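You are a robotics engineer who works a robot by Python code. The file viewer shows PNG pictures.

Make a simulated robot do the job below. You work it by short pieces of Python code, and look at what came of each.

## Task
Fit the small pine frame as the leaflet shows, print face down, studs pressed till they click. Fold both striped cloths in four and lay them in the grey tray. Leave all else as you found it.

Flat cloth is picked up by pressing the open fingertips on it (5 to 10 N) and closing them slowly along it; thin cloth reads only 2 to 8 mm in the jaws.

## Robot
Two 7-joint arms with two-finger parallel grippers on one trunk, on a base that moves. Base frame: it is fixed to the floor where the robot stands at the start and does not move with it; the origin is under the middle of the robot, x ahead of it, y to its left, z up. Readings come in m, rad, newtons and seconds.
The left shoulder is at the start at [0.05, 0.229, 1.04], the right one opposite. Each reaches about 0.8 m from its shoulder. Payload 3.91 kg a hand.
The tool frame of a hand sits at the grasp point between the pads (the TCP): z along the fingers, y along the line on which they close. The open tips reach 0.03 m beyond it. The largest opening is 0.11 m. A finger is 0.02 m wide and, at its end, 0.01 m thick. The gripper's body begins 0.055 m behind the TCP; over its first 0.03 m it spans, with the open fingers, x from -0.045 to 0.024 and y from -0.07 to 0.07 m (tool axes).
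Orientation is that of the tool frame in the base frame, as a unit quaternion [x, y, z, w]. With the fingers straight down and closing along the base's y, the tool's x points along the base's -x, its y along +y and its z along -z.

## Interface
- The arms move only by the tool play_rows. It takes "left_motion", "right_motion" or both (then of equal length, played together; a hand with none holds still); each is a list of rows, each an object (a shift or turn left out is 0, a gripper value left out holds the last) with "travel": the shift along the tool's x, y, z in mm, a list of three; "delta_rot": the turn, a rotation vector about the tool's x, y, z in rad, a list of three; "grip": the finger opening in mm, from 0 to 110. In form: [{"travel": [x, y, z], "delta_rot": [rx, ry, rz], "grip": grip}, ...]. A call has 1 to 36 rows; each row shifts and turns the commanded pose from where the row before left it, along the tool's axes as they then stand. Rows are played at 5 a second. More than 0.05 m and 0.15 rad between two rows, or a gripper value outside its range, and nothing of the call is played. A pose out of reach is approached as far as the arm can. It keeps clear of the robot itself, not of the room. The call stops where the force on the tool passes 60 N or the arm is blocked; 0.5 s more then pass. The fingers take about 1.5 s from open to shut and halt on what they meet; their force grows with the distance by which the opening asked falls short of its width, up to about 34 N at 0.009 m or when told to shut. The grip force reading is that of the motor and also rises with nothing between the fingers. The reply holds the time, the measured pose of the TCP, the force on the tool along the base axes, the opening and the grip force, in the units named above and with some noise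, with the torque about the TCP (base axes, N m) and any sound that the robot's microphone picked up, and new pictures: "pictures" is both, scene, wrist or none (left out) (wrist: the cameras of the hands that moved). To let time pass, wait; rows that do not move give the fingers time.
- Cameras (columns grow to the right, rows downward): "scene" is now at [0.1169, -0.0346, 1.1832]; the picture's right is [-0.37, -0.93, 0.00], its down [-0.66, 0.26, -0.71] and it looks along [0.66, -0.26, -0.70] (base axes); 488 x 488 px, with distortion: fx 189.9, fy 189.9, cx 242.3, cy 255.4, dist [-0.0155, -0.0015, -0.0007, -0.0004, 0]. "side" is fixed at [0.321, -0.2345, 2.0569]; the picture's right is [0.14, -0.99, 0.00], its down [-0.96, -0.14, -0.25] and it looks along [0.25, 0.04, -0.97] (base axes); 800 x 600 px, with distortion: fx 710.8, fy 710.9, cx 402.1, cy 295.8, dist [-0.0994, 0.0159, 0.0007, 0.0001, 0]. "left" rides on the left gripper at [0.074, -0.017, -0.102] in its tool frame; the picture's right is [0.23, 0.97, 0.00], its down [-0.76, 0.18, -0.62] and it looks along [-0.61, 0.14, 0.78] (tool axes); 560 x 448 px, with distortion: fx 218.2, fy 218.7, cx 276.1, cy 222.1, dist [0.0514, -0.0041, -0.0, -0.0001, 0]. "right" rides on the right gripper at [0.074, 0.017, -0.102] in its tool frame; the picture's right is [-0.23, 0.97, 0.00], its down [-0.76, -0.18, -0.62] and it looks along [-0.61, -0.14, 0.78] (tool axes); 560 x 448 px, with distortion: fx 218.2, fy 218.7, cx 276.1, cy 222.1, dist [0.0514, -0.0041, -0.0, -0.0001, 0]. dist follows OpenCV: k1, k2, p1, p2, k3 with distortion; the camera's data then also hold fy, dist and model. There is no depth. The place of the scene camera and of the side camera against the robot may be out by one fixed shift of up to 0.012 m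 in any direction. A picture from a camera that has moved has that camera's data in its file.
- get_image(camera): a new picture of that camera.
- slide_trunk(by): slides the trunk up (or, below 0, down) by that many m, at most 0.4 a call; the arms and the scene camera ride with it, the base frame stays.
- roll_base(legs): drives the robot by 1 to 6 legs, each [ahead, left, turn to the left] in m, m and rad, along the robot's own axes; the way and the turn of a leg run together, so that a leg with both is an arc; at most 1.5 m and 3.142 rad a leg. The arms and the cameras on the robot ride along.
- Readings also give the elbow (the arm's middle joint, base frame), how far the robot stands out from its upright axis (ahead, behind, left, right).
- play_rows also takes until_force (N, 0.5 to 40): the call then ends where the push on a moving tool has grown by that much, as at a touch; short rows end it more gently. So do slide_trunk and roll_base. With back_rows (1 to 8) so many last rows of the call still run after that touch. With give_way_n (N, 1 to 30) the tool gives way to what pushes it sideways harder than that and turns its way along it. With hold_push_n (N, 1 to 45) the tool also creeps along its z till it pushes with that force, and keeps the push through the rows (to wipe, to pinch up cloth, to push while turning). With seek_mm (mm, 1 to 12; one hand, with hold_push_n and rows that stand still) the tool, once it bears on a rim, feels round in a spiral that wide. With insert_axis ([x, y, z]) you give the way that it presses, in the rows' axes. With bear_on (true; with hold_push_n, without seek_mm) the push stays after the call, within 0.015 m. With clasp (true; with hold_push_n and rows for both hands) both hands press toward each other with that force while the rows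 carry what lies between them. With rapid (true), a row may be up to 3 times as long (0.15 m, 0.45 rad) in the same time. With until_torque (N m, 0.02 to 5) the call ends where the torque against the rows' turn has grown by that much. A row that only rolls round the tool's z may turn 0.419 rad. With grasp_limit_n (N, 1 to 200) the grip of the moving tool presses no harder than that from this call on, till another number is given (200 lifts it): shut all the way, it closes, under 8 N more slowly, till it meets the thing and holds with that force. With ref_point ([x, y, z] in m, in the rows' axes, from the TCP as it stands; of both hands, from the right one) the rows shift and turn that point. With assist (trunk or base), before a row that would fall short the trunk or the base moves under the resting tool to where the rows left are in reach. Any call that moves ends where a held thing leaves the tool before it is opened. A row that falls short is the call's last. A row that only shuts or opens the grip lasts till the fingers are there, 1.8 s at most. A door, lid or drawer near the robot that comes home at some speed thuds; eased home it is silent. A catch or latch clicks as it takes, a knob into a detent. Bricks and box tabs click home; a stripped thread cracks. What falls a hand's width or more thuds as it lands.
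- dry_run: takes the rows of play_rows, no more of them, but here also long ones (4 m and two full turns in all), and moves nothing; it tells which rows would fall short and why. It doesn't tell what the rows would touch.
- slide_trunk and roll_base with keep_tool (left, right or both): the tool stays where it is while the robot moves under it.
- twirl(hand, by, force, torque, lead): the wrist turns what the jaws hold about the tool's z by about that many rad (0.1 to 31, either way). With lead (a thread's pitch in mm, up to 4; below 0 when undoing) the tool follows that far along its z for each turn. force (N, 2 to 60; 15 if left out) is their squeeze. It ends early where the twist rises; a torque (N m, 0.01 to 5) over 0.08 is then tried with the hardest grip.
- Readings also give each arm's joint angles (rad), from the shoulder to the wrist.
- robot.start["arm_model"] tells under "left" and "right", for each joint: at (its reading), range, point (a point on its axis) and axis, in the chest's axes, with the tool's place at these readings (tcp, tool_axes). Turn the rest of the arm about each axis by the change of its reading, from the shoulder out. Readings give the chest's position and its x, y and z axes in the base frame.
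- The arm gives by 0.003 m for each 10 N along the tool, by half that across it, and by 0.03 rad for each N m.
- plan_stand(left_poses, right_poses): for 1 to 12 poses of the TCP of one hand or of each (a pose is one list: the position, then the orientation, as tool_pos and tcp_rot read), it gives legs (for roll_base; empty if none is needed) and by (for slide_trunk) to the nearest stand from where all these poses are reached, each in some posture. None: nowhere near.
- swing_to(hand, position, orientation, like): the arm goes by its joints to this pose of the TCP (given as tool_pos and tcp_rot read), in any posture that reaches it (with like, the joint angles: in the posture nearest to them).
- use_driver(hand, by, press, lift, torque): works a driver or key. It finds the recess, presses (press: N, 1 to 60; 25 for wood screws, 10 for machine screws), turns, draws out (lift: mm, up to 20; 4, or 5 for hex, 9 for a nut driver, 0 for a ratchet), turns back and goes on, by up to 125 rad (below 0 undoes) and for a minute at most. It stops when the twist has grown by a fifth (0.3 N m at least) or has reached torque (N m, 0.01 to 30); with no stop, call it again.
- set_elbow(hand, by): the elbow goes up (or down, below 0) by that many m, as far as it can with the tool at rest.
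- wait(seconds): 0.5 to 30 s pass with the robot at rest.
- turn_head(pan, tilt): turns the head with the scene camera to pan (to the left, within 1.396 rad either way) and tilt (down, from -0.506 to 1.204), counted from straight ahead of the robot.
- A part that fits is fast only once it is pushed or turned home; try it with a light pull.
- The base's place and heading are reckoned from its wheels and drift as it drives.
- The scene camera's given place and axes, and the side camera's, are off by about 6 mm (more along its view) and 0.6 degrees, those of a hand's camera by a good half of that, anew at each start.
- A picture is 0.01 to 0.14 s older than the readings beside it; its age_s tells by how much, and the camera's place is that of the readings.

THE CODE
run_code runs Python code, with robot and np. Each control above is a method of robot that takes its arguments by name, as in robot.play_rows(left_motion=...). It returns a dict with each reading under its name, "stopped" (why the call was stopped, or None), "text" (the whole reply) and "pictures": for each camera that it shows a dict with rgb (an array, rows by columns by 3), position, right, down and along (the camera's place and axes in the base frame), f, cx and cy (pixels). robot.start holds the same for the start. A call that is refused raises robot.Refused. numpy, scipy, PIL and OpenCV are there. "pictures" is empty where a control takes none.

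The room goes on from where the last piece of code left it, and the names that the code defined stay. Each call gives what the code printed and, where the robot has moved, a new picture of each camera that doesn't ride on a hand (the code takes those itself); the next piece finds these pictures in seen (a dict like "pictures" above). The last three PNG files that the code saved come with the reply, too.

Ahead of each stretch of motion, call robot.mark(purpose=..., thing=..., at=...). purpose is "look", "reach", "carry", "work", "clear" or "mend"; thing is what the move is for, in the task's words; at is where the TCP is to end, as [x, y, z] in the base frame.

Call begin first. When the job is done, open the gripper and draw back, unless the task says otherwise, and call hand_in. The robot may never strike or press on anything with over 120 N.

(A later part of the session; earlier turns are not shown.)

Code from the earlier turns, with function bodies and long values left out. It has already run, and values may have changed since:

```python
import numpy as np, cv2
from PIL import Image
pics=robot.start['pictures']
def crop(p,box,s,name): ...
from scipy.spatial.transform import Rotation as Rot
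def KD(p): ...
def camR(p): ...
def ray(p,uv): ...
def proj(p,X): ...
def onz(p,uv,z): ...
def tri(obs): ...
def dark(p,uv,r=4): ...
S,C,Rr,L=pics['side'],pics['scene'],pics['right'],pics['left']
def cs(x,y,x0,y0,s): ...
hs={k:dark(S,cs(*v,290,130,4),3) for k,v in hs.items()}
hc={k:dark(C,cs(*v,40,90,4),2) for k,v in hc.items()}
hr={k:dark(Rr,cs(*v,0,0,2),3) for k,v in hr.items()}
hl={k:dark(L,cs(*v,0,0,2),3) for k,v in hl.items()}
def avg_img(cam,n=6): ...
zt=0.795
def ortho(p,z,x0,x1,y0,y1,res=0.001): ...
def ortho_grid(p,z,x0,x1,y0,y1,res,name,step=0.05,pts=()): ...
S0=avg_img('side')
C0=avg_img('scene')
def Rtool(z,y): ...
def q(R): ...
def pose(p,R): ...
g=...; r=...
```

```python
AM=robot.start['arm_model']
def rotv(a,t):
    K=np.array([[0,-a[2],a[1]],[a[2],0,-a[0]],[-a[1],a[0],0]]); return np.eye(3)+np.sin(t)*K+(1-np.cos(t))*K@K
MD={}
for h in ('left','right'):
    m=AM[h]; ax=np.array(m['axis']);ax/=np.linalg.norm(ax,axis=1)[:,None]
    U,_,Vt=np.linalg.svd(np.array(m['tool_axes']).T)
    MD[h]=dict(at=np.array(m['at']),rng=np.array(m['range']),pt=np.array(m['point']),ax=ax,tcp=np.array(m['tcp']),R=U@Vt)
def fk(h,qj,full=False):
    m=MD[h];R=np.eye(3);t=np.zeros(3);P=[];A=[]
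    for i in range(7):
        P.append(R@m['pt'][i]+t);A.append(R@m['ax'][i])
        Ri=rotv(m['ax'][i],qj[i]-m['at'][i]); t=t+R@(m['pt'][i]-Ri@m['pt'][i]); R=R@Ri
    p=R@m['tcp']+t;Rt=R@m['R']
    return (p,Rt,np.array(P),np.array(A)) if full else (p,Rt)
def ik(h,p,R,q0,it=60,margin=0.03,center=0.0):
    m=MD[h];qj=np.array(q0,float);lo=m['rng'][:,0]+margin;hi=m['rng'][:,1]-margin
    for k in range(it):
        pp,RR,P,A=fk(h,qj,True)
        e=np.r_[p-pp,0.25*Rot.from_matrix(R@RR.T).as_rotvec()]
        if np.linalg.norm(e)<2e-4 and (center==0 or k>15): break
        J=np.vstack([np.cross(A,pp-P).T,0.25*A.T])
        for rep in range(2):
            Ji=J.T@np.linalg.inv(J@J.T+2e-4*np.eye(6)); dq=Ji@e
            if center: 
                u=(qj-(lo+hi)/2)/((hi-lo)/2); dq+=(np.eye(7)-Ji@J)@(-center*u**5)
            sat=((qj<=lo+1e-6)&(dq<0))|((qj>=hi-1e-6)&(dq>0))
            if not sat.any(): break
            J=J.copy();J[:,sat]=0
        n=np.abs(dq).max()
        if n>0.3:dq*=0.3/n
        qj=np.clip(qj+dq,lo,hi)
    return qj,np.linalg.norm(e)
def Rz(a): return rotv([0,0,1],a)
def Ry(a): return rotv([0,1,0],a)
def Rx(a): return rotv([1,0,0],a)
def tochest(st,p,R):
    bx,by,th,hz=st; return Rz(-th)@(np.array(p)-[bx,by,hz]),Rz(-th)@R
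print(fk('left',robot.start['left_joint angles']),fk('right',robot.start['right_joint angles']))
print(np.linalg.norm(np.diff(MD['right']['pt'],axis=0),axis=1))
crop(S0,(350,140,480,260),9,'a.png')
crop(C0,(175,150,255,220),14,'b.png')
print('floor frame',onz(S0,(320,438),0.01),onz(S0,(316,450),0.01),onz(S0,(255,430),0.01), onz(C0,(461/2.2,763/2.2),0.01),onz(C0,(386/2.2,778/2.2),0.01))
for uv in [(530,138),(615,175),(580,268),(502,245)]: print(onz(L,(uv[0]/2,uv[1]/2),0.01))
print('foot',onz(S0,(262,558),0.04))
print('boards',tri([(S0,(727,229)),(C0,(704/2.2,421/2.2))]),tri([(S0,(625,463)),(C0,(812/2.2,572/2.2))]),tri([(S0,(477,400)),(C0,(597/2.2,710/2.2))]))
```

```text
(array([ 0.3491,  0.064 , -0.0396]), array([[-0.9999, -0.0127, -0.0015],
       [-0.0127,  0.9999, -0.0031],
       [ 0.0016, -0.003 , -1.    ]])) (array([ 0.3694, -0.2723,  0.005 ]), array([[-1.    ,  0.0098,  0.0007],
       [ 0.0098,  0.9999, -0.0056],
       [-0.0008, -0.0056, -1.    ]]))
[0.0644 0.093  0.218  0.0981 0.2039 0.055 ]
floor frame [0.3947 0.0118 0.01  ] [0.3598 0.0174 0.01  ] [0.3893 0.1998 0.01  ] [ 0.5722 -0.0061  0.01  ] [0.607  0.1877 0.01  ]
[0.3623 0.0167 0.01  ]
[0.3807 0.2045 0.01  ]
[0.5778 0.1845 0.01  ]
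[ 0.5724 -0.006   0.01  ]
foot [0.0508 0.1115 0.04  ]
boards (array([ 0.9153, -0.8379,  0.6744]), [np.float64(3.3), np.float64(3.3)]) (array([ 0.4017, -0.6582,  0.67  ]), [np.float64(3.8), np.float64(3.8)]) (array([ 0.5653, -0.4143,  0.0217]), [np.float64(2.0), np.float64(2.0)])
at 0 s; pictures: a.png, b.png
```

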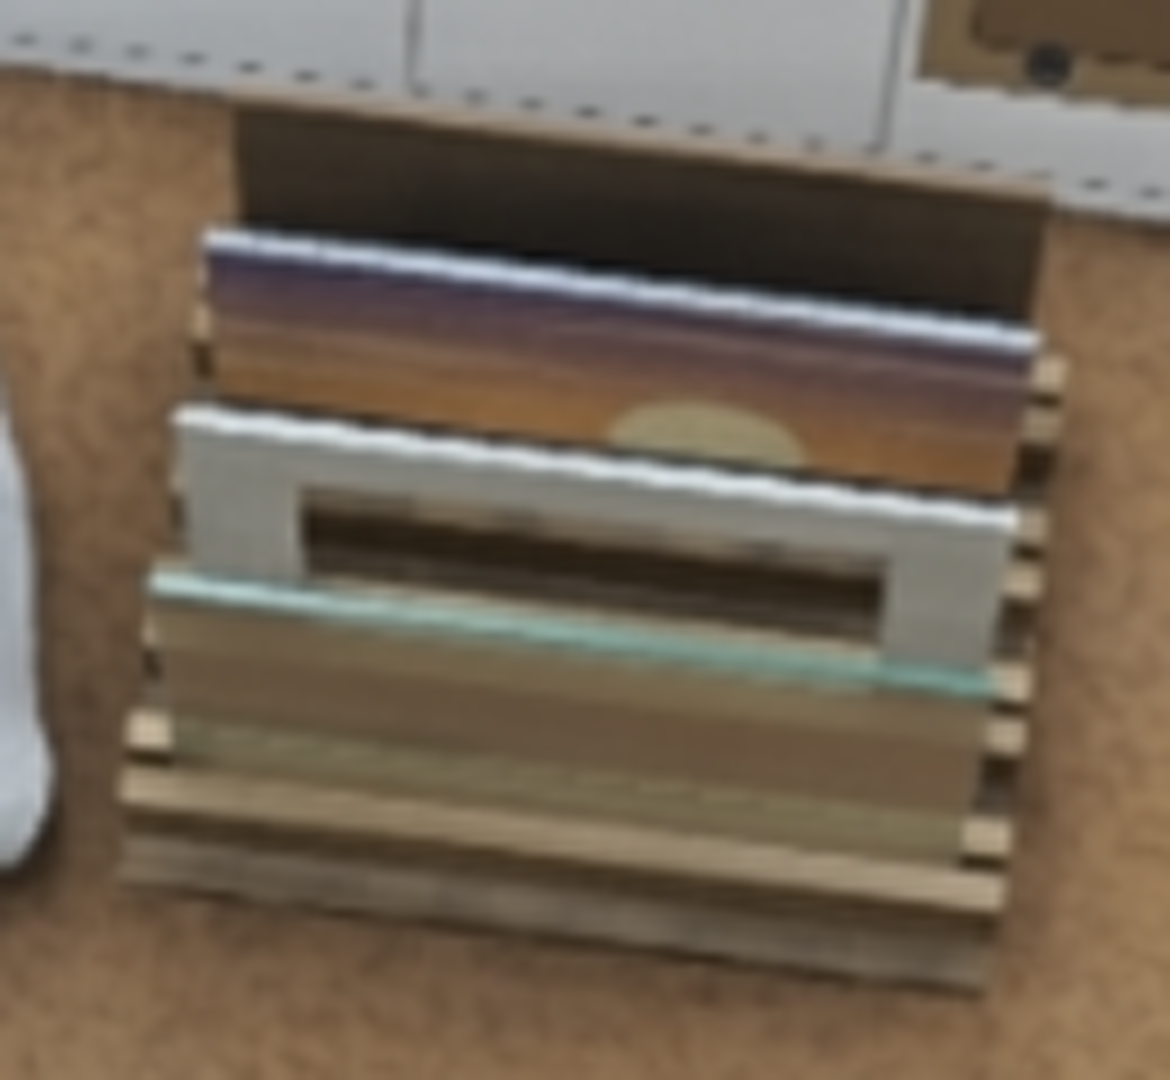

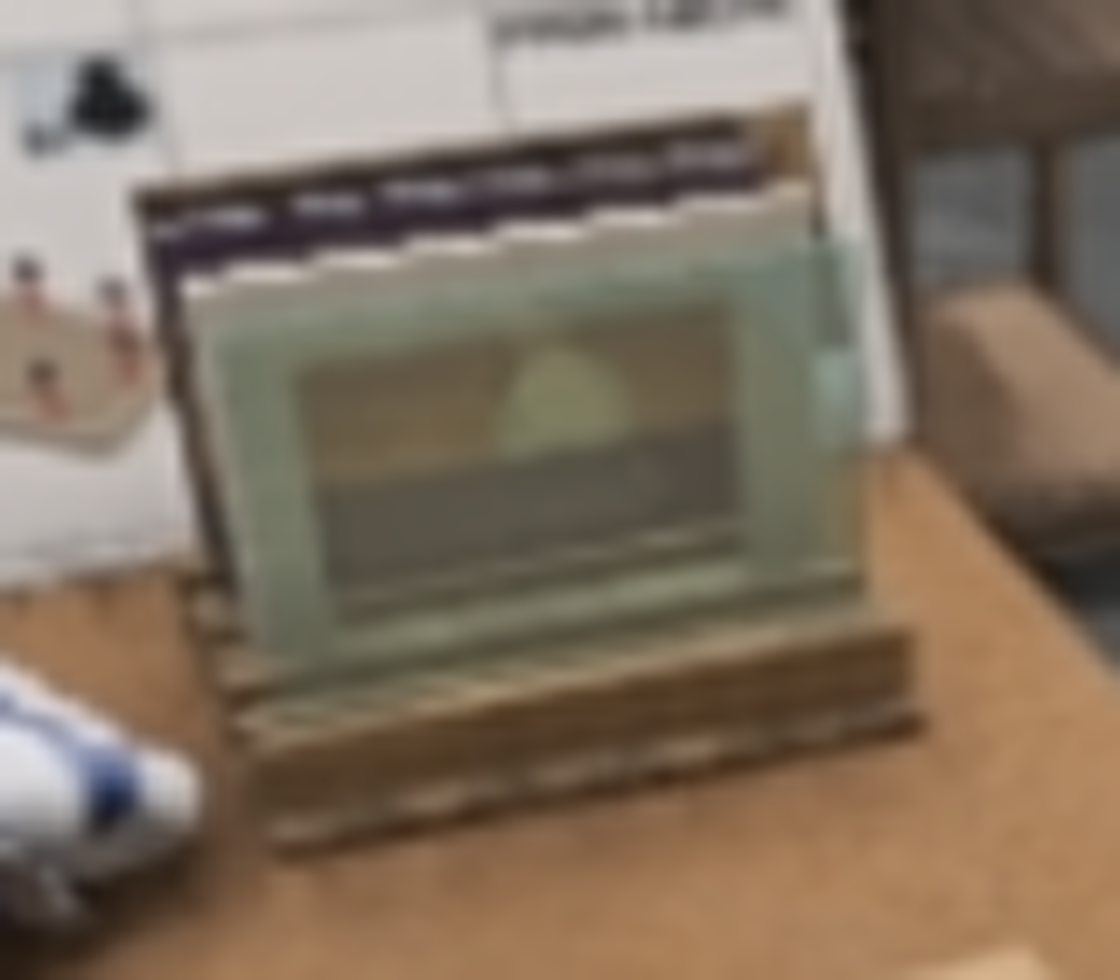

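```python
def c1(x,y): return cs(x,y,350,140,9)
def c2(x,y): return cs(x,y,175,150,14)
for n,a,b in [('glass L',(150,578),(212,345)),('glass R',(998,684),(862,237)),('mat L',(175,418),(182,288)),('mat R',(1018,518),(808,186)),('print L',(205,238),(152,232)),('print R',(1038,340),(750,148)),('back L',(230,97),(133,190)),('back R',(1055,188),(810,103)),('rack top L',(120,785),(243,745)),('rack top R',(1005,895),(915,628)),('rack foot L',(115,885),(275,858)),('rack foot R',(985,995),(925,728))]:
    print(n,*tri([(S0,c1(*a)),(C0,c2(*b))]))
def sheet_pick(x,phi,sg=1):
    # right hand from the right side, fingers tilted down by phi in the sheet's plane
    z=np.array([0,np.cos(phi),-np.sin(phi)]); R=Rtool(z,[-sg,0,0])
    tip=np.array([x,-0.272,0.872])+0.02*z
    return tip-0.03*z,R
def sheet_place(phi,al,sg=1):
    p,R=sheet_pick(0.76,phi,sg)
    piv=np.array([0.76,-0.11,0.858]); M=Rz(np.radians(4.3))@Rx(-al)@Ry(-np.pi/2)
    return np.array([0.511,-0.074,0.803])+M@(p-piv),M@R
for sg in (1,-1):
  for phi in (20,35,50):
    ph=np.radians(phi)
    ps=[sheet_pick(0.87,ph,sg),sheet_pick(0.762,ph,sg),sheet_place(ph,np.radians(25),sg)]
    r=robot.plan_stand(right_poses=[pose(*a) for a in ps]); print(sg,phi,ps[0][1][:,0],ps[2][1][:,0],r['text'].replace('\n',' '))
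print('top grasp',robot.plan_stand(right_poses=[pose([0.87,-0.19,0.93],Rtool([0,0,-1],[1,0,0]))])['text'])
print('top grasp',robot.plan_stand(left_poses=[pose([0.87,-0.19,0.93],Rtool([0,0,-1],[1,0,0]))])['text'])
```

```text
glass L [ 0.756  -0.1076  0.9373] [np.float64(3.5), np.float64(3.5)]
glass R [ 0.7571 -0.268   0.9398] [np.float64(3.1), np.float64(3.1)]
mat L [ 0.7879 -0.107   0.9391] [np.float64(3.9), np.float64(3.9)]
mat R [ 0.7903 -0.2667  0.9414] [np.float64(4.1), np.float64(4.1)]
print L [ 0.825  -0.1066  0.9398] [np.float64(4.3), np.float64(4.3)]
print R [ 0.8282 -0.265   0.9391] [np.float64(5.3), np.float64(5.3)]
back L [ 0.8544 -0.1069  0.9405] [np.float64(4.3), np.float64(4.3)]
back R [ 0.8522 -0.2766  0.9437] [np.float64(7.9), np.float64(7.9)]
rack top L [ 0.7487 -0.0968  0.8407] [np.float64(4.7), np.float64(4.7)]
rack top R [ 0.7523 -0.2786  0.8366] [np.float64(2.6), np.float64(2.6)]
rack foot L [ 0.7359 -0.0971  0.8152] [np.float64(4.0), np.float64(4.0)]
rack foot R [ 0.7389 -0.2772  0.8135] [np.float64(3.5), np.float64(3.5)]
1 20 [-0.     -0.342  -0.9397] [ 0.9603 -0.2386  0.1445] legs: [[0.225, -0.3, 0.0], [0.0, 0.0, 0.262]] by: 0.1
1 35 [-0.     -0.5736 -0.8192] [ 0.8558 -0.457   0.2424] legs: [[0.225, -0.3, 0.0], [0.0, 0.0, 0.262]] by: 0.1
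1 50 [-0.     -0.766  -0.6428] [ 0.693  -0.6441  0.3237] legs: [[0.15, -0.225, 0.0], [0.0, 0.0, 0.524]] by: 0.1
-1 20 [-0.      0.342   0.9397] [-0.9603  0.2386 -0.1445] legs: [[0.225, -0.3, 0.0], [0.0, 0.0, 0.262]] by: 0.1
-1 35 [-0.      0.5736  0.8192] [-0.8558  0.457  -0.2424] legs: [[0.15, -0.45, 0.0], [0.0, 0.0, 1.047]] by: 0.1
-1 50 [-0.      0.766   0.6428] [-0.693   0.6441 -0.3237] legs: [[0.15, -0.225, 0.0], [0.0, 0.0, 0.524]] by: 0.1
top grasp legs: [[0.15, -0.225, 0.0], [0.0, 0.0, 1.047]]
by: 0.1
top grasp legs: [[0.15, -0.225, 0.0], [0.0, 0.0, -1.047]]
by: 0.1
at 0 s; pictures: scene, side
```

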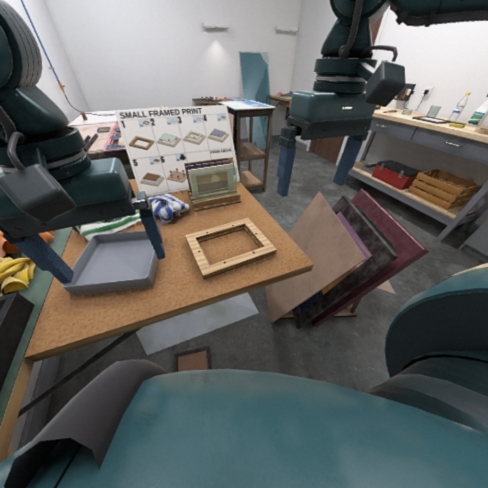

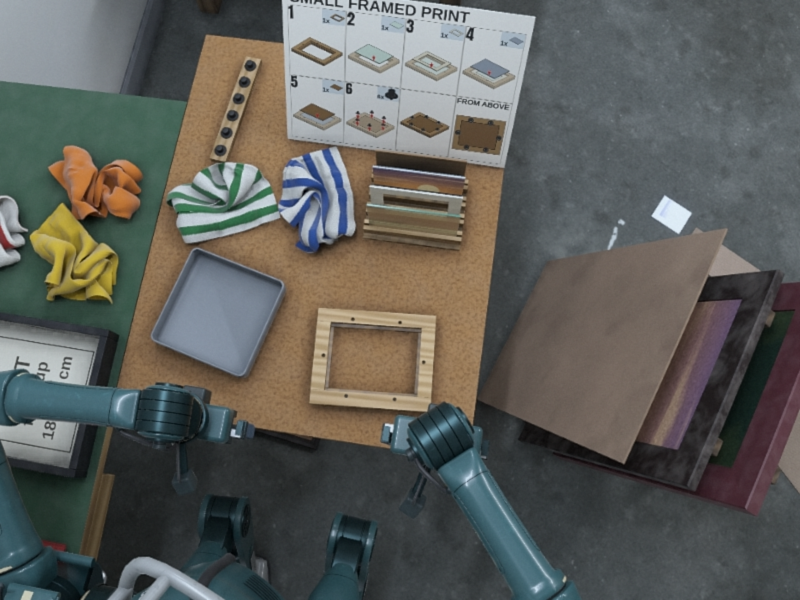

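```python
rng=np.random.default_rng(0)
def sols(h,st,p,R,n=12):
    pc,Rc=tochest(st,p,R); out=[]
    m=MD[h]
    for i in range(n):
        q0=rng.uniform(m['rng'][:,0]*.8,m['rng'][:,1]*.8) if i else m['at']
        qj,e=ik(h,pc,Rc,q0,it=70,center=0.1)
        if e<1e-3:
            mg=np.minimum(qj-m['rng'][:,0],m['rng'][:,1]-qj)
            out.append((mg.min(),qj))
    out.sort(key=lambda a:-a[0]); return out
def elbow_w(h,st,qj):
    P=fk(h,qj,True)[2]; return [Rz(st[2])@P[i]+[st[0],st[1],st[3]] for i in (3,5)]
def interp(p0,R0,p1,R1,n):
    rv=Rot.from_matrix(R1@R0.T).as_rotvec()
    return [(p0+(p1-p0)*t,Rot.from_rotvec(rv*t).as_matrix()@R0) for t in np.linspace(0,1,n+1)[1:]]
def follow(h,st,q0,poses,center=0.05):
    qs=[];qj=q0;em=0
    for p,R in poses:
        qj,e=ik(h,*tochest(st,p,R),qj,it=25,center=center);qs.append(qj);em=max(em,e)
    return np.array(qs),em
def margin(h,qs):
    m=MD[h]; return np.minimum(qs-m['rng'][:,0],m['rng'][:,1]-qs).min(0)
Rq=lambda r,h: Rot.from_quat(r[h+'_tcp_rot']).as_matrix()
q0=np.array(robot.start['right_joint angles'])
for st in [(0.16,-0.15,np.radians(30),1.10),(0.16,-0.2,np.radians(30),1.14),(0.16,-0.15,np.radians(40),1.14)]:
  pc,Rc=fk('right',q0); p0=Rz(st[2])@pc+[st[0],st[1],st[3]];R0=Rz(st[2])@Rc
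  for sg in (1,-1):
    for phi in (20,35,50):
      ph=np.radians(phi)
      a=sheet_pick(0.762,ph,sg);b=sheet_place(ph,np.radians(25),sg);c=sheet_pick(0.868,ph,sg)
      path=interp(p0,R0,*a,12)+interp(*a,*b,12)+interp(*b,*c,12)+interp(*c,*b,12)
      qs,em=follow('right',st,q0,path)
      print(np.round(st,2),sg,phi,'err %.4f'%em,margin('right',qs).round(2))
      if em<2e-3:
          for i in (11,23,35): print('     ',qs[i].round(2),[e.round(2) for e in elbow_w('right',st,qs[i])])
```

```text
[ 0.16 -0.15  0.52  1.1 ] 1 20 err 0.4319 [0.03 0.23 0.19 0.03 0.03 0.24 0.03]
[ 0.16 -0.15  0.52  1.1 ] 1 35 err 0.4900 [0.03 0.24 0.03 0.03 0.03 0.33 0.03]
[ 0.16 -0.15  0.52  1.1 ] 1 50 err 0.4259 [0.03 0.03 0.03 0.03 0.03 0.53 0.03]
[ 0.16 -0.15  0.52  1.1 ] -1 20 err 0.0383 [0.14 0.21 0.03 0.03 1.58 0.5  0.03]
[ 0.16 -0.15  0.52  1.1 ] -1 35 err 0.0896 [0.35 0.34 0.03 0.03 1.25 0.5  0.12]
[ 0.16 -0.15  0.52  1.1 ] -1 50 err 0.1028 [0.03 0.2  1.58 0.03 1.41 0.51 0.03]
[ 0.16 -0.2   0.52  1.14] 1 20 err 0.4120 [0.26 0.39 0.03 0.03 0.03 0.49 0.03]
[ 0.16 -0.2   0.52  1.14] 1 35 err 0.3683 [0.03 0.2  0.03 0.03 0.03 0.56 0.03]
[ 0.16 -0.2   0.52  1.14] 1 50 err 0.6013 [0.03 0.08 0.03 0.03 0.03 0.03 0.03]
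[ 0.16 -0.2   0.52  1.14] -1 20 err 0.0386 [0.03 0.27 1.93 0.03 0.78 0.51 0.12]
[ 0.16 -0.2   0.52  1.14] -1 35 err 0.1427 [0.03 0.11 0.39 0.03 1.68 0.52 0.03]
[ 0.16 -0.2   0.52  1.14] -1 50 err 0.2079 [0.03 0.03 1.93 0.03 1.91 0.03 0.33]
[ 0.16 -0.15  0.7   1.14] 1 20 err 0.4475 [0.03 0.08 0.04 0.22 0.03 0.16 0.03]
[ 0.16 -0.15  0.7   1.14] 1 35 err 0.4390 [0.03 0.03 0.03 0.04 0.03 0.44 0.03]
[ 0.16 -0.15  0.7   1.14] 1 50 err 0.5424 [0.03 0.4  1.12 0.03 0.03 0.38 0.03]
[ 0.16 -0.15  0.7   1.14] -1 20 err 0.0153 [0.35 0.21 1.71 0.05 1.3  0.46 0.03]
[ 0.16 -0.15  0.7   1.14] -1 35 err 0.0598 [0.04 0.03 1.75 0.03 1.1  0.44 0.03]
[ 0.16 -0.15  0.7   1.14] -1 50 err 0.0461 [0.7  0.36 1.16 0.03 1.39 0.51 0.08]
at 0 s; pictures: none, as the robot has not moved
```

```python
def uniq(ss):
    o=[]
    for m,qj in ss:
        if all(np.abs(qj-b).max()>0.7 for a,b in o): o.append((m,qj))
    return o
st=(0.17,-0.17,np.radians(30),1.12)
for sg in (1,-1):
    for phi in (15,35):
        ph=np.radians(phi)
        for n,ps in [('pick1',sheet_pick(0.762,ph,sg)),('pick4',sheet_pick(0.862,ph,sg)),('place',sheet_place(ph,np.radians(25),sg))]:
            ss=uniq(sols('right',st,*ps,n=25))
            print(sg,phi,n)
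            for m,qj in ss[:4]: print('     %.2f'%m,qj.round(2),[e.round(2) for e in elbow_w('right',st,qj)])
```

```text
1 15 pick1
     0.98 [ 0.19  1.29 -0.52  1.4  -0.33  1.02  1.32] [array([ 0.51, -0.58,  1.03]), array([ 0.76, -0.47,  0.92])]
     0.73 [ 1.23  1.4  -1.83  1.4   0.11  1.    1.03] [array([ 0.54, -0.57,  1.09]), array([ 0.76, -0.47,  0.92])]
     0.65 [ 0.02  0.92  0.1   1.4   2.21 -1.25 -1.48] [array([ 0.47, -0.55,  0.94]), array([ 0.76, -0.47,  0.92])]
     0.46 [ 0.13  0.63  0.41  1.4  -1.33  1.54  1.8 ] [array([ 0.47, -0.48,  0.88]), array([ 0.76, -0.47,  0.92])]
1 15 pick4
     0.70 [ 1.12  1.07 -1.57  0.75 -0.02  1.3   1.19] [array([ 0.59, -0.49,  1.05]), array([ 0.86, -0.47,  0.92])]
     0.59 [ 0.69  0.92 -0.49  0.75 -0.79  1.42  1.45] [array([ 0.57, -0.48,  0.98]), array([ 0.86, -0.47,  0.92])]
     0.40 [ 0.73  0.96 -0.63  0.75  2.46 -1.39 -1.72] [array([ 0.57, -0.49,  0.99]), array([ 0.86, -0.47,  0.92])]
     0.30 [ 0.66  0.62  0.34  0.75 -1.6   1.71  1.56] [array([ 0.56, -0.42,  0.93]), array([ 0.86, -0.47,  0.92])]
1 15 place
1 35 pick1
     0.96 [ 0.67  1.44 -0.99  1.55 -0.64  0.89  1.65] [array([ 0.52, -0.59,  1.08]), array([ 0.76, -0.44,  0.99])]
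     0.51 [ 0.14  0.79  0.26  1.55  1.64 -1.5  -1.14] [array([ 0.48, -0.51,  0.91]), array([ 0.76, -0.44,  0.99])]
     0.43 [ 0.17  0.72  0.32  1.55 -1.58  1.58  2.  ] [array([ 0.48, -0.5 ,  0.9 ]), array([ 0.76, -0.44,  0.99])]
     0.41 [ 0.51  1.42 -0.8   1.55  2.45 -0.91 -1.46] [array([ 0.52, -0.59,  1.07]), array([ 0.76, -0.44,  0.99])]
1 35 pick4
     0.86 [ 1.16  1.14 -1.4   0.97 -0.58  1.15  1.54] [array([ 0.58, -0.51,  1.06]), array([ 0.86, -0.44,  0.99])]
     0.64 [ 0.71  0.98 -0.47  0.97  1.97 -1.36 -1.41] [array([ 0.57, -0.5 ,  0.99]), array([ 0.86, -0.44,  0.99])]
     0.24 [ 0.68  0.59  0.34  0.97 -1.95  1.77  1.73] [array([ 0.57, -0.41,  0.93]), array([ 0.86, -0.44,  0.99])]
     0.24 [ 0.68  0.59  0.34  0.97  1.19 -1.77 -1.41] [array([ 0.57, -0.41,  0.93]), array([ 0.86, -0.44,  0.99])]
1 35 place
-1 15 pick1
     1.01 [ 0.42  1.36 -0.84  1.4  -0.18  1.   -1.92] [array([ 0.52, -0.58,  1.05]), array([ 0.76, -0.47,  0.92])]
     0.90 [ 1.09  1.4  -1.66  1.4   0.07  0.99 -2.09] [array([ 0.53, -0.57,  1.09]), array([ 0.76, -0.47,  0.92])]
     0.82 [ 0.01  1.01  0.01  1.4  -0.81  1.19 -1.54] [array([ 0.48, -0.56,  0.96]), array([ 0.76, -0.47,  0.92])]
     0.57 [ 0.08  0.73  0.31  1.4   1.94 -1.44  1.76] [array([ 0.47, -0.51,  0.89]), array([ 0.76, -0.47,  0.92])]
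-1 15 pick4
     0.64 [ 0.76  0.98 -0.73  0.75 -0.6   1.37 -1.75] [array([ 0.57, -0.49,  1.  ]), array([ 0.86, -0.47,  0.92])]
     0.55 [ 0.66  0.88 -0.34  0.75  2.22 -1.45  1.48] [array([ 0.57, -0.48,  0.97]), array([ 0.86, -0.47,  0.92])]
     0.43 [ 0.63  0.75  0.03  0.75 -1.27  1.57 -1.6 ] [array([ 0.56, -0.45,  0.95]), array([ 0.86, -0.47,  0.92])]
     0.18 [ 1.47  0.98 -2.39  0.75 -2.6  -1.36  0.98] [array([ 0.61, -0.47,  1.09]), array([ 0.86, -0.47,  0.92])]
-1 15 place
-1 35 pick1
     0.96 [ 1.11  1.46 -1.49  1.55 -0.54  0.86 -1.55] [array([ 0.52, -0.58,  1.1 ]), array([ 0.76, -0.44,  0.99])]
     0.96 [ 0.15  1.29 -0.29  1.55 -0.92  1.02 -1.33] [array([ 0.5 , -0.58,  1.03]), array([ 0.76, -0.44,  0.99])]
     0.61 [ 0.1   0.89  0.18  1.55  1.74 -1.4   1.99] [array([ 0.48, -0.53,  0.93]), array([ 0.76, -0.44,  0.99])]
     0.34 [ 0.75  1.44 -1.08  1.55  2.52 -0.88  1.64] [array([ 0.52, -0.58,  1.08]), array([ 0.76, -0.44,  0.99])]
-1 35 pick4
     0.88 [ 1.24  1.15 -1.54  0.97 -0.51  1.13 -1.63] [array([ 0.58, -0.51,  1.07]), array([ 0.86, -0.44,  0.99])]
     0.73 [ 0.81  1.05 -0.72  0.97 -0.99  1.28 -1.46] [array([ 0.57, -0.51,  1.02]), array([ 0.86, -0.44,  0.99])]
     0.62 [ 0.69  0.96 -0.41  0.97  1.92 -1.39  1.74] [array([ 0.57, -0.49,  0.99]), array([ 0.86, -0.44,  0.99])]
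     0.26 [ 1.59  0.29  2.16  0.97 -1.22 -1.75  0.81] [array([ 0.63, -0.29,  1.12]), array([ 0.86, -0.44,  0.99])]
-1 35 place
at 0 s; pictures: none, as the robot has not moved
```

```python
def ik(h,p,R,q0,it=60,margin=0.02,center=0.0):
    m=MD[h];qj=np.array(q0,float);lo=m['rng'][:,0]+margin;hi=m['rng'][:,1]-margin
    for k in range(it):
        pp,RR,P,A=fk(h,qj,True)
        e=np.r_[p-pp,0.25*Rot.from_matrix(R@RR.T).as_rotvec()]
        cen=center if k<it-10 else 0
        if np.linalg.norm(e)<1e-4 and cen==0: break
        J=np.vstack([np.cross(A,pp-P).T,0.25*A.T])
        for rep in range(2):
            dq=J.T@np.linalg.solve(J@J.T+1e-4*np.eye(6),e)
            if cen:
                nv=np.linalg.svd(J)[2][-1]; u=(qj-(lo+hi)/2)/((hi-lo)/2); dq+=nv*(nv@(-cen*u**5))
            sat=((qj<=lo+1e-6)&(dq<0))|((qj>=hi-1e-6)&(dq>0))
            if not sat.any(): break
            J=J.copy();J[:,sat]=0
        n=np.abs(dq).max()
        if n>0.3:dq*=0.3/n
        qj=np.clip(qj+dq,lo,hi)
    return qj,np.linalg.norm(e)
for st in [(0.17,-0.17,np.radians(30),1.12),(0.17,-0.08,np.radians(30),1.14),(0.2,-0.17,np.radians(20),1.16),(0.2,-0.08,np.radians(20),1.16)]:
  print('STAND',np.round(st,2))
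  for sg in (1,-1):
    for phi in (15,35):
        ph=np.radians(phi)
        for n,ps in [('pick4',sheet_pick(0.862,ph,sg)),('place',sheet_place(ph,np.radians(25),sg))]:
            ss=uniq(sols('right',st,*ps,n=14))
            for m,qj in ss[:(1 if n=='pick4' else 2)]: print(sg,phi,n,'  %.2f'%m,qj.round(2),[e.round(2) for e in elbow_w('right',st,qj)])
```

```text
STAND [ 0.17 -0.17  0.52  1.12]
1 15 pick4   0.70 [ 1.15  1.06 -1.64  0.75  0.03  1.3   1.17] [array([ 0.59, -0.49,  1.05]), array([ 0.86, -0.47,  0.92])]
1 35 pick4   0.89 [ 1.29  1.15 -1.62  0.97 -0.46  1.12  1.49] [array([ 0.59, -0.51,  1.08]), array([ 0.86, -0.44,  0.99])]
-1 15 pick4   0.49 [ 0.63  0.81 -0.13  0.75  2.03 -1.52  1.52] [array([ 0.56, -0.46,  0.96]), array([ 0.86, -0.47,  0.92])]
-1 35 pick4   0.87 [ 1.22  1.15 -1.49  0.97 -0.53  1.14 -1.62] [array([ 0.58, -0.51,  1.07]), array([ 0.86, -0.44,  0.99])]
STAND [ 0.17 -0.08  0.52  1.14]
1 15 place   0.18 [ 0.57  1.94 -1.81  2.33  0.73  0.61 -1.7 ] [array([ 0.43, -0.54,  1.22]), array([ 0.47, -0.4 ,  0.95])]
1 15 place   0.18 [-0.8   0.12  0.83  2.33 -1.4   1.4   0.15] [array([ 0.17, -0.4 ,  0.92]), array([ 0.47, -0.4 ,  0.95])]
1 35 pick4   0.64 [ 1.04  1.16 -1.28  0.72 -0.56  1.36  1.36] [array([ 0.57, -0.43,  1.07]), array([ 0.86, -0.44,  0.99])]
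1 35 place   0.07 [-0.29  1.83 -1.3   2.44  1.45  1.08 -2.5 ] [array([ 0.5 , -0.51,  1.2 ]), array([ 0.4 , -0.38,  0.94])]
1 35 place   0.07 [ 0.12  1.82 -1.65  2.44 -1.73 -0.98  0.66] [array([ 0.47, -0.52,  1.2 ]), array([ 0.4 , -0.38,  0.94])]
-1 15 place   0.18 [-0.11  1.95 -1.29  2.33 -2.12 -0.8  -1.95] [array([ 0.49, -0.5 ,  1.24]), array([ 0.47, -0.4 ,  0.95])]
-1 15 place   0.18 [-0.79  0.11  0.84  2.33  1.74 -1.42  0.15] [array([ 0.17, -0.4 ,  0.92]), array([ 0.47, -0.4 ,  0.95])]
-1 35 pick4   0.61 [ 0.93  1.14 -1.05  0.72 -0.7   1.39 -1.74] [array([ 0.57, -0.43,  1.06]), array([ 0.86, -0.44,  0.99])]
-1 35 place   0.07 [-0.32  1.83 -1.28  2.44  1.45  1.09  0.64] [array([ 0.5 , -0.51,  1.2 ]), array([ 0.4 , -0.38,  0.94])]
-1 35 place   0.07 [-0.88 -0.19  0.82  2.44  1.65 -1.19 -0.01] [array([ 0.11, -0.33,  0.93]), array([ 0.4 , -0.38,  0.94])]
STAND [ 0.2  -0.17  0.35  1.16]
1 15 pick4   0.57 [ 0.85  0.69 -0.71  0.6  -0.81  1.41  1.35] [array([ 0.57, -0.48,  1.01]), array([ 0.86, -0.47,  0.92])]
1 15 place   0.10 [-0.6   1.35 -0.36  2.42  2.57  0.01  2.69] [array([ 0.4 , -0.66,  1.09]), array([ 0.47, -0.4 ,  0.95])]
1 15 place   0.10 [-0.77  0.77  0.06  2.42  1.45 -0.6  -2.69] [array([ 0.27, -0.62,  0.99]), array([ 0.47, -0.4 ,  0.95])]
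1 35 pick4   0.85 [ 1.17  0.89 -1.46  0.89 -0.61  1.11  1.5 ] [array([ 0.59, -0.51,  1.08]), array([ 0.86, -0.44,  0.99])]
1 35 place   0.02 [-0.89  0.79 -0.15  2.49  0.08 -0.2  -1.56] [array([ 0.25, -0.63,  1.01]), array([ 0.4 , -0.38,  0.94])]
1 35 place   0.02 [-0.9   0.13  0.12  2.49 -1.99  0.7   0.22] [array([ 0.12, -0.49,  0.95]), array([ 0.4 , -0.38,  0.94])]
-1 15 pick4   0.57 [ 1.12  0.78 -1.6   0.6  -0.06  1.32 -1.99] [array([ 0.59, -0.49,  1.06]), array([ 0.86, -0.47,  0.92])]
-1 15 place   0.10 [ 0.35  1.49 -1.37  2.42  1.65  0.19  0.52] [array([ 0.45, -0.65,  1.12]), array([ 0.47, -0.4 ,  0.95])]
-1 15 place   0.10 [-0.64  1.33 -0.31  2.42 -1.99  0.02 -2.19] [array([ 0.4 , -0.66,  1.08]), array([ 0.47, -0.4 ,  0.95])]
-1 35 pick4   0.79 [ 0.97  0.84 -1.    0.89 -0.96  1.22 -1.53] [array([ 0.58, -0.51,  1.04]), array([ 0.86, -0.44,  0.99])]
-1 35 place   0.02 [-0.23  1.32 -0.99  2.49  2.02  0.61 -0.11] [array([ 0.42, -0.65,  1.07]), array([ 0.4 , -0.38,  0.94])]
-1 35 place   0.02 [-0.9   0.09  0.14  2.49  1.16 -0.74  0.2 ] [array([ 0.12, -0.47,  0.95]), array([ 0.4 , -0.38,  0.94])]
STAND [ 0.2  -0.08  0.35  1.16]
1 15 place   0.19 [-0.32  1.81 -0.91  2.32 -2.2  -0.57  1.24] [array([ 0.46, -0.55,  1.21]), array([ 0.47, -0.4 ,  0.95])]
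1 15 place   0.19 [-0.31  1.81 -0.92  2.32  0.94  0.57 -1.9 ] [array([ 0.46, -0.56,  1.21]), array([ 0.47, -0.4 ,  0.95])]
1 35 pick4   0.68 [ 1.24  0.95 -1.66  0.71 -0.4   1.29  1.3 ] [array([ 0.58, -0.44,  1.09]), array([ 0.86, -0.44,  0.99])]
1 35 place   0.10 [-0.25  1.68 -1.16  2.42  1.47  0.8  -2.59] [array([ 0.44, -0.57,  1.17]), array([ 0.4 , -0.38,  0.94])]
1 35 place   0.10 [ 0.48  1.67 -1.86  2.42  1.43  0.72 -2.58] [array([ 0.42, -0.57,  1.17]), array([ 0.4 , -0.38,  0.94])]
-1 15 place   0.19 [-0.36  1.82 -0.88  2.32 -2.18 -0.59 -1.92] [array([ 0.46, -0.55,  1.21]), array([ 0.47, -0.4 ,  0.95])]
-1 15 place   0.19 [-0.79  0.28  0.57  2.32  1.68 -1.28  0.13] [array([ 0.17, -0.44,  0.94]), array([ 0.47, -0.4 ,  0.95])]
-1 35 pick4   0.68 [ 1.22  0.95 -1.6   0.71 -0.44  1.29 -1.83] [array([ 0.58, -0.44,  1.09]), array([ 0.86, -0.44,  0.99])]
-1 35 place   0.10 [-0.89 -0.07  0.58  2.42  1.56 -1.11 -0.04] [array([ 0.11, -0.35,  0.95]), array([ 0.4 , -0.38,  0.94])]
-1 35 place   0.10 [-0.1   1.67 -1.3   2.42 -1.68 -0.78 -2.59] [array([ 0.44, -0.57,  1.17]), array([ 0.4 , -0.38,  0.94])]
at 0 s; pictures: none, as the robot has not moved
```

```python
S0=avg_img('side',12)
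ZF=0.815
H={k:onz(S0,dark(S0,v,3),ZF) for k,v in hs.items()}
cen=np.mean(list(H.values()),0)
ang=np.mean([np.arctan2(-(H[a]-H[b])[0],(H[a]-H[b])[1]) for a,b in [('l','r'),('l','r'),('fl','fr'),('nl','nr')]])
print(cen,np.degrees(ang))
for k in H: print(k,(Rz(-ang)@(H[k]-cen))*1000)
def rect_img(p,c,ang,hx,hy,res):
    xs=np.arange(hx,-hx,-res); ys=np.arange(hy,-hy,-res)
    X,Y=np.meshgrid(xs,ys,indexing='ij')
    R=Rz(ang) if np.isscalar(ang) else ang
    P=np.stack([X.ravel(),Y.ravel(),np.zeros(X.size)],1)@R.T+c
    K,D=KD(p); Xc=(P-np.array(p['position']))@camR(p)
    x=Xc[:,0]/Xc[:,2];y=Xc[:,1]/Xc[:,2];r2=x*x+y*y;k=1+D[0]*r2+D[1]*r2*r2+D[4]*r2**3
    u=K[0,0]*(x*k+2*D[2]*x*y+D[3]*(r2+2*x*x))+K[0,2]; v=K[1,1]*(y*k+D[2]*(r2+2*y*y)+2*D[3]*x*y)+K[1,2]
    u[(Xc[:,2]<=0)|(r2>4)]=-10
    return cv2.remap(p['rgb'],u.reshape(X.shape).astype(np.float32),v.reshape(X.shape).astype(np.float32),cv2.INTER_CUBIC),xs,ys
im,xs,ys=rect_img(S0,cen,ang,0.1,0.12,0.00025)
Image.fromarray(im).save('a.png')
import matplotlib; matplotlib.use('Agg'); import matplotlib.pyplot as plt
g=im.astype(float).mean(2)
fig,ax=plt.subplots(2,1,figsize=(12,8))
ax[0].plot(xs*1000,g[:,(np.abs(ys)<0.03)].mean(1)); ax[1].plot(ys*1000,g[(np.abs(xs)>0.01)&(np.abs(xs)<0.045)].mean(0))
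for a in ax: a.grid(); a.set_xticks(np.arange(-120,121,10))
plt.savefig('b.png');plt.close()
```

```text
[ 0.5161 -0.1544  0.815 ] 4.134423160331118
fl [68.8393 42.4654  0.    ]
fr [ 68.5871 -42.21     0.    ]
l [-0.1601 88.6567  0.    ]
r [  0.1269 -88.8342   0.    ]
nl [-68.6858  42.3452   0.    ]
nr [-68.7073 -42.4231   0.    ]
Traceback (most recent call last):
  File "code11", line 21, in <module>
    import matplotlib; matplotlib.use('Agg'); import matplotlib.pyplot as plt
    ^^^^^^^^^^^^^^^^^
ModuleNotFoundError: No module named 'matplotlib'
at 0 s; pictures: a.png
```

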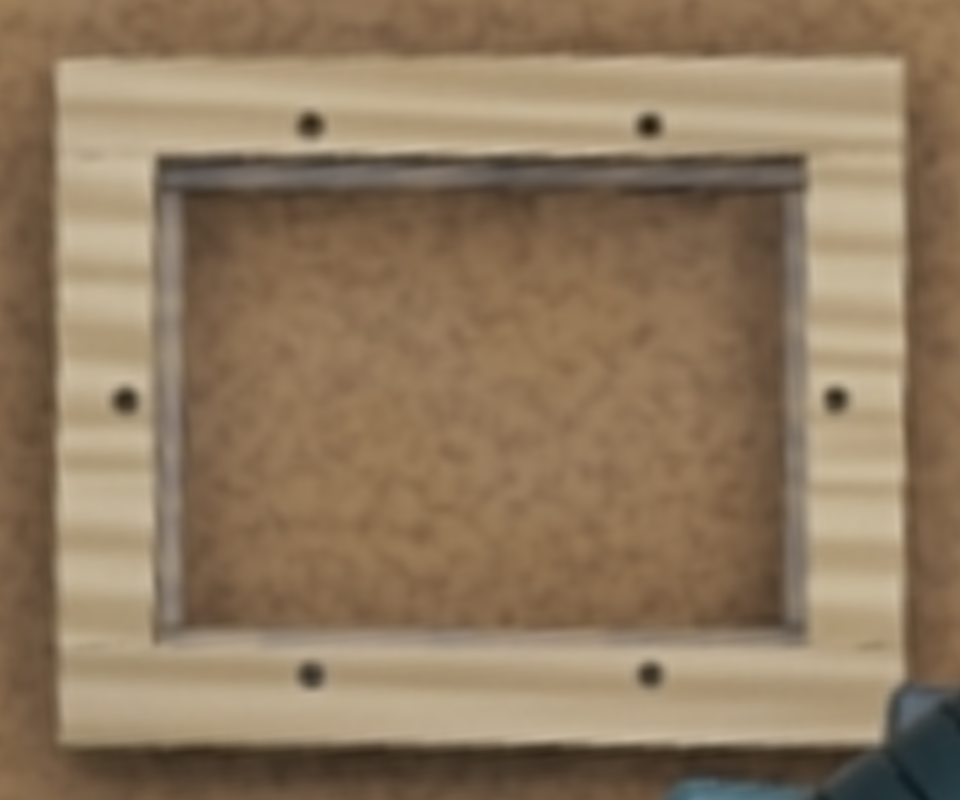

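```python
L0=avg_img('left',4)
def gam(im,g=0.5): return (255*(im/255.)**g).astype(np.uint8)
crop(gam(L0['rgb']),(240,0,560,200),3.5,'a.png')
crop(gam(S0['rgb']),(60,420,440,600),3.3,'b.png')
crop(gam(C0['rgb']),(0,300,250,488),4.5,'c.png')
print('knee',tri([(L0,(331,24)),(S0,(226,497))]))
for uv in [(20,414),(136,331)]:
    o,d=ray(C0,uv)
    print([ (o+d*(x-o[0])/d[0]).round(3) for x in (0.38,0.42,0.5)])
for uv in [(390,155),(420,156)]:
    o,d=ray(L0,uv); print([ (o+d*(x-o[0])/d[0]).round(3) for x in (0.38,0.42,0.5)])
```

```text
knee (array([0.2122, 0.1675, 0.3505]), [np.float64(2.5), np.float64(2.5)])
[array([0.38 , 0.506, 0.533]), array([0.42 , 0.588, 0.435]), array([0.5  , 0.752, 0.237])]
[array([0.38 , 0.125, 0.752]), array([0.42 , 0.15 , 0.687]), array([0.5  , 0.199, 0.556])]
[array([0.38 , 0.288, 0.701]), array([0.42 , 0.381, 0.547]), array([0.5  , 0.566, 0.24 ])]
[array([0.38 , 0.375, 0.656]), array([0.42 , 0.501, 0.486]), array([0.5  , 0.752, 0.145])]
at 0 s; pictures: a.png, b.png, c.png
```

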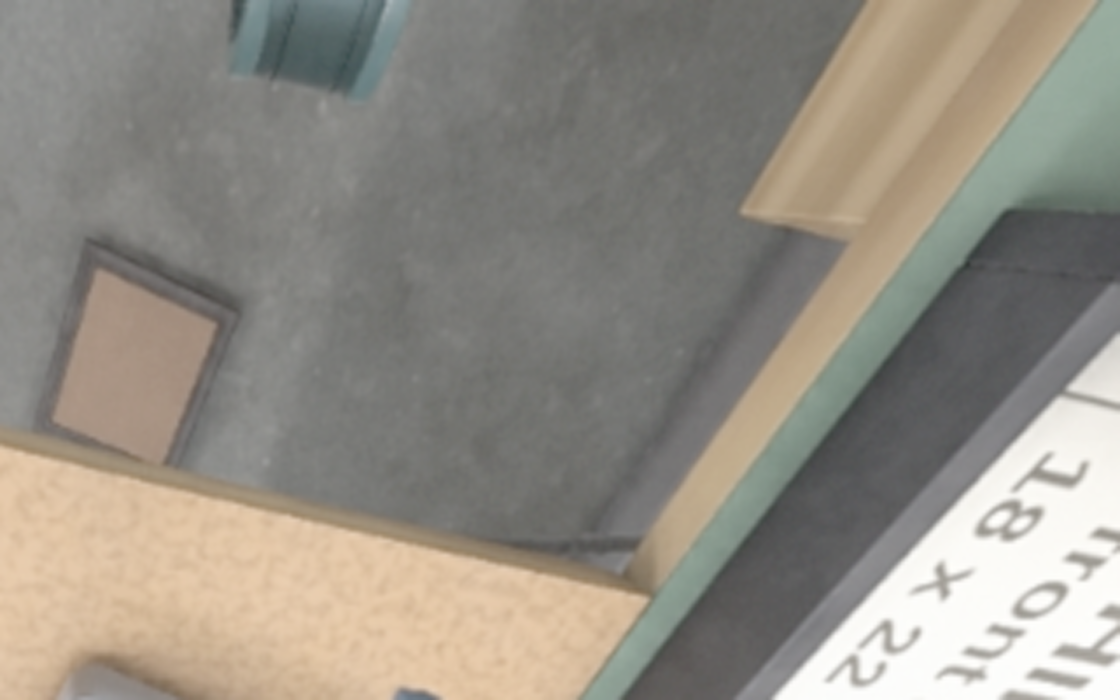

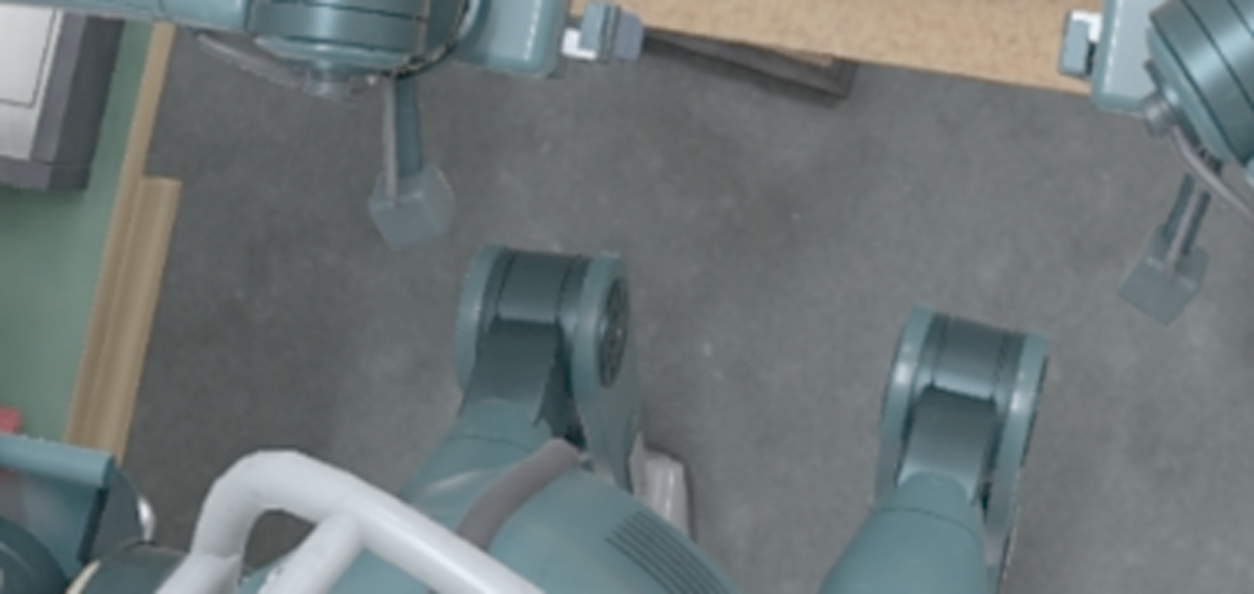

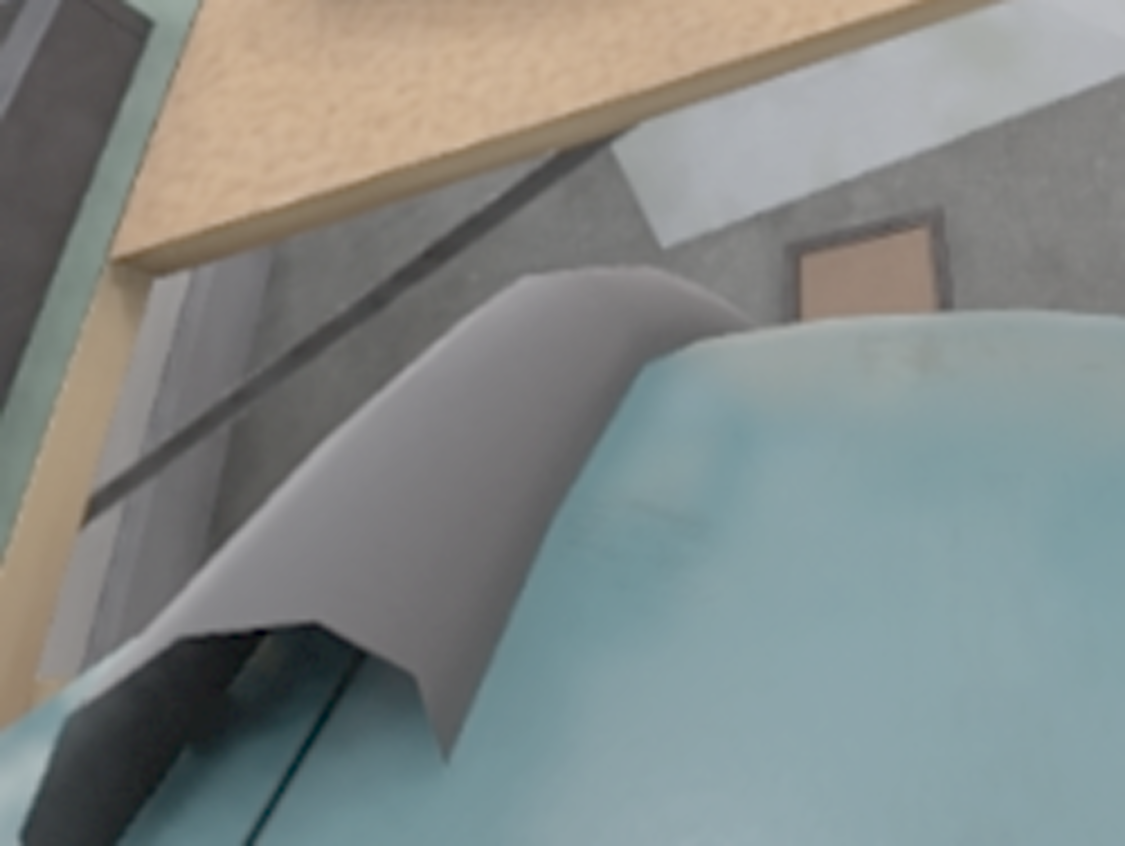

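```python
def sheet_pick(x,phi,sg=1,ov=0.018):
    z=np.array([0,np.cos(phi),-np.sin(phi)]); R=Rtool(z,[-sg,0,0])
    tip=np.array([x,-0.270,0.872])+ov*z
    return tip-0.03*z,R
def rel(phi,beta,sg):
    p,R=sheet_pick(0.76,phi,sg); M=Rz(ang)@Rx(-beta)@Ry(-np.pi/2); R=M@R
    return np.array([0.515,-0.235,0.825])-0.03*R[:,2],R
for st in [(0.175,-0.14,np.radians(45),1.20),(0.175,-0.11,np.radians(45),1.17),(0.175,-0.14,np.radians(38),1.18)]:
  pc,Rc=fk('right',q0); p0=Rz(st[2])@pc+[st[0],st[1],st[3]];R0=Rz(st[2])@Rc
  for sg in (1,-1):
    for phi in (10,20,30):
      ph=np.radians(phi)
      a=sheet_pick(0.762,ph,sg);b=sheet_place(ph,np.radians(25),sg);c=sheet_pick(0.865,ph,sg);d=rel(ph,np.radians(40),sg)
      path=interp(p0,R0,*a,12)+interp(*a,*b,12)+interp(*b,*d,4)+interp(*d,*c,12)+interp(*c,*b,12)
      qs,em=follow('right',st,q0,path,0.1)
      print(np.round(st,2),sg,phi,'err %.4f'%em,margin('right',qs).round(2))
      if em<2e-3 and phi==20:
          for i in (11,23,27,39): print('     ',qs[i].round(2),[e.round(2) for e in elbow_w('right',st,qs[i])])
```

```text
[ 0.18 -0.14  0.79  1.2 ] 1 10 err 0.4811 [0.02 0.45 0.02 0.02 0.02 0.02 0.02]
[ 0.18 -0.14  0.79  1.2 ] 1 20 err 0.3189 [0.02 0.42 0.02 0.02 0.02 0.39 0.02]
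[ 0.18 -0.14  0.79  1.2 ] 1 30 err 0.4459 [0.02 0.02 0.02 0.02 0.02 0.32 0.02]
[ 0.18 -0.14  0.79  1.2 ] -1 10 err 0.0736 [0.02 0.02 1.51 0.19 1.17 0.27 0.02]
[ 0.18 -0.14  0.79  1.2 ] -1 20 err 0.0485 [0.02 0.02 1.49 0.12 1.08 0.37 0.02]
[ 0.18 -0.14  0.79  1.2 ] -1 30 err 0.0583 [0.02 0.02 1.63 0.04 0.95 0.38 0.02]
[ 0.18 -0.11  0.79  1.17] 1 10 err 0.3855 [0.02 0.47 0.02 0.02 1.14 0.02 0.02]
[ 0.18 -0.11  0.79  1.17] 1 20 err 0.5215 [0.02 0.02 0.02 0.02 0.02 0.13 0.02]
[ 0.18 -0.11  0.79  1.17] 1 30 err 0.4264 [0.02 0.02 0.02 0.02 0.02 0.02 0.02]
[ 0.18 -0.11  0.79  1.17] -1 10 err 0.0834 [0.02 0.08 1.24 0.18 1.23 0.02 0.02]
[ 0.18 -0.11  0.79  1.17] -1 20 err 0.0460 [0.02 0.02 1.13 0.09 1.2  0.06 0.02]
[ 0.18 -0.11  0.79  1.17] -1 30 err 0.0580 [0.02 0.02 1.39 0.02 1.08 0.29 0.02]
[ 0.18 -0.14  0.66  1.18] 1 10 err 0.5585 [0.02 0.43 0.02 0.02 0.02 0.14 0.02]
[ 0.18 -0.14  0.66  1.18] 1 20 err 0.4770 [0.02 0.35 0.02 0.02 0.02 0.37 0.02]
[ 0.18 -0.14  0.66  1.18] 1 30 err 0.3847 [0.02 0.43 0.02 0.02 0.02 0.02 0.02]
[ 0.18 -0.14  0.66  1.18] -1 10 err 0.0282 [0.02 0.21 1.73 0.17 1.23 0.35 0.02]
[ 0.18 -0.14  0.66  1.18] -1 20 err 0.0362 [0.02 0.24 1.8  0.1  1.12 0.49 0.02]
[ 0.18 -0.14  0.66  1.18] -1 30 err 0.0417 [0.02 0.02 1.74 0.02 0.96 0.5  0.02]
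at 0 s; pictures: none, as the robot has not moved
```

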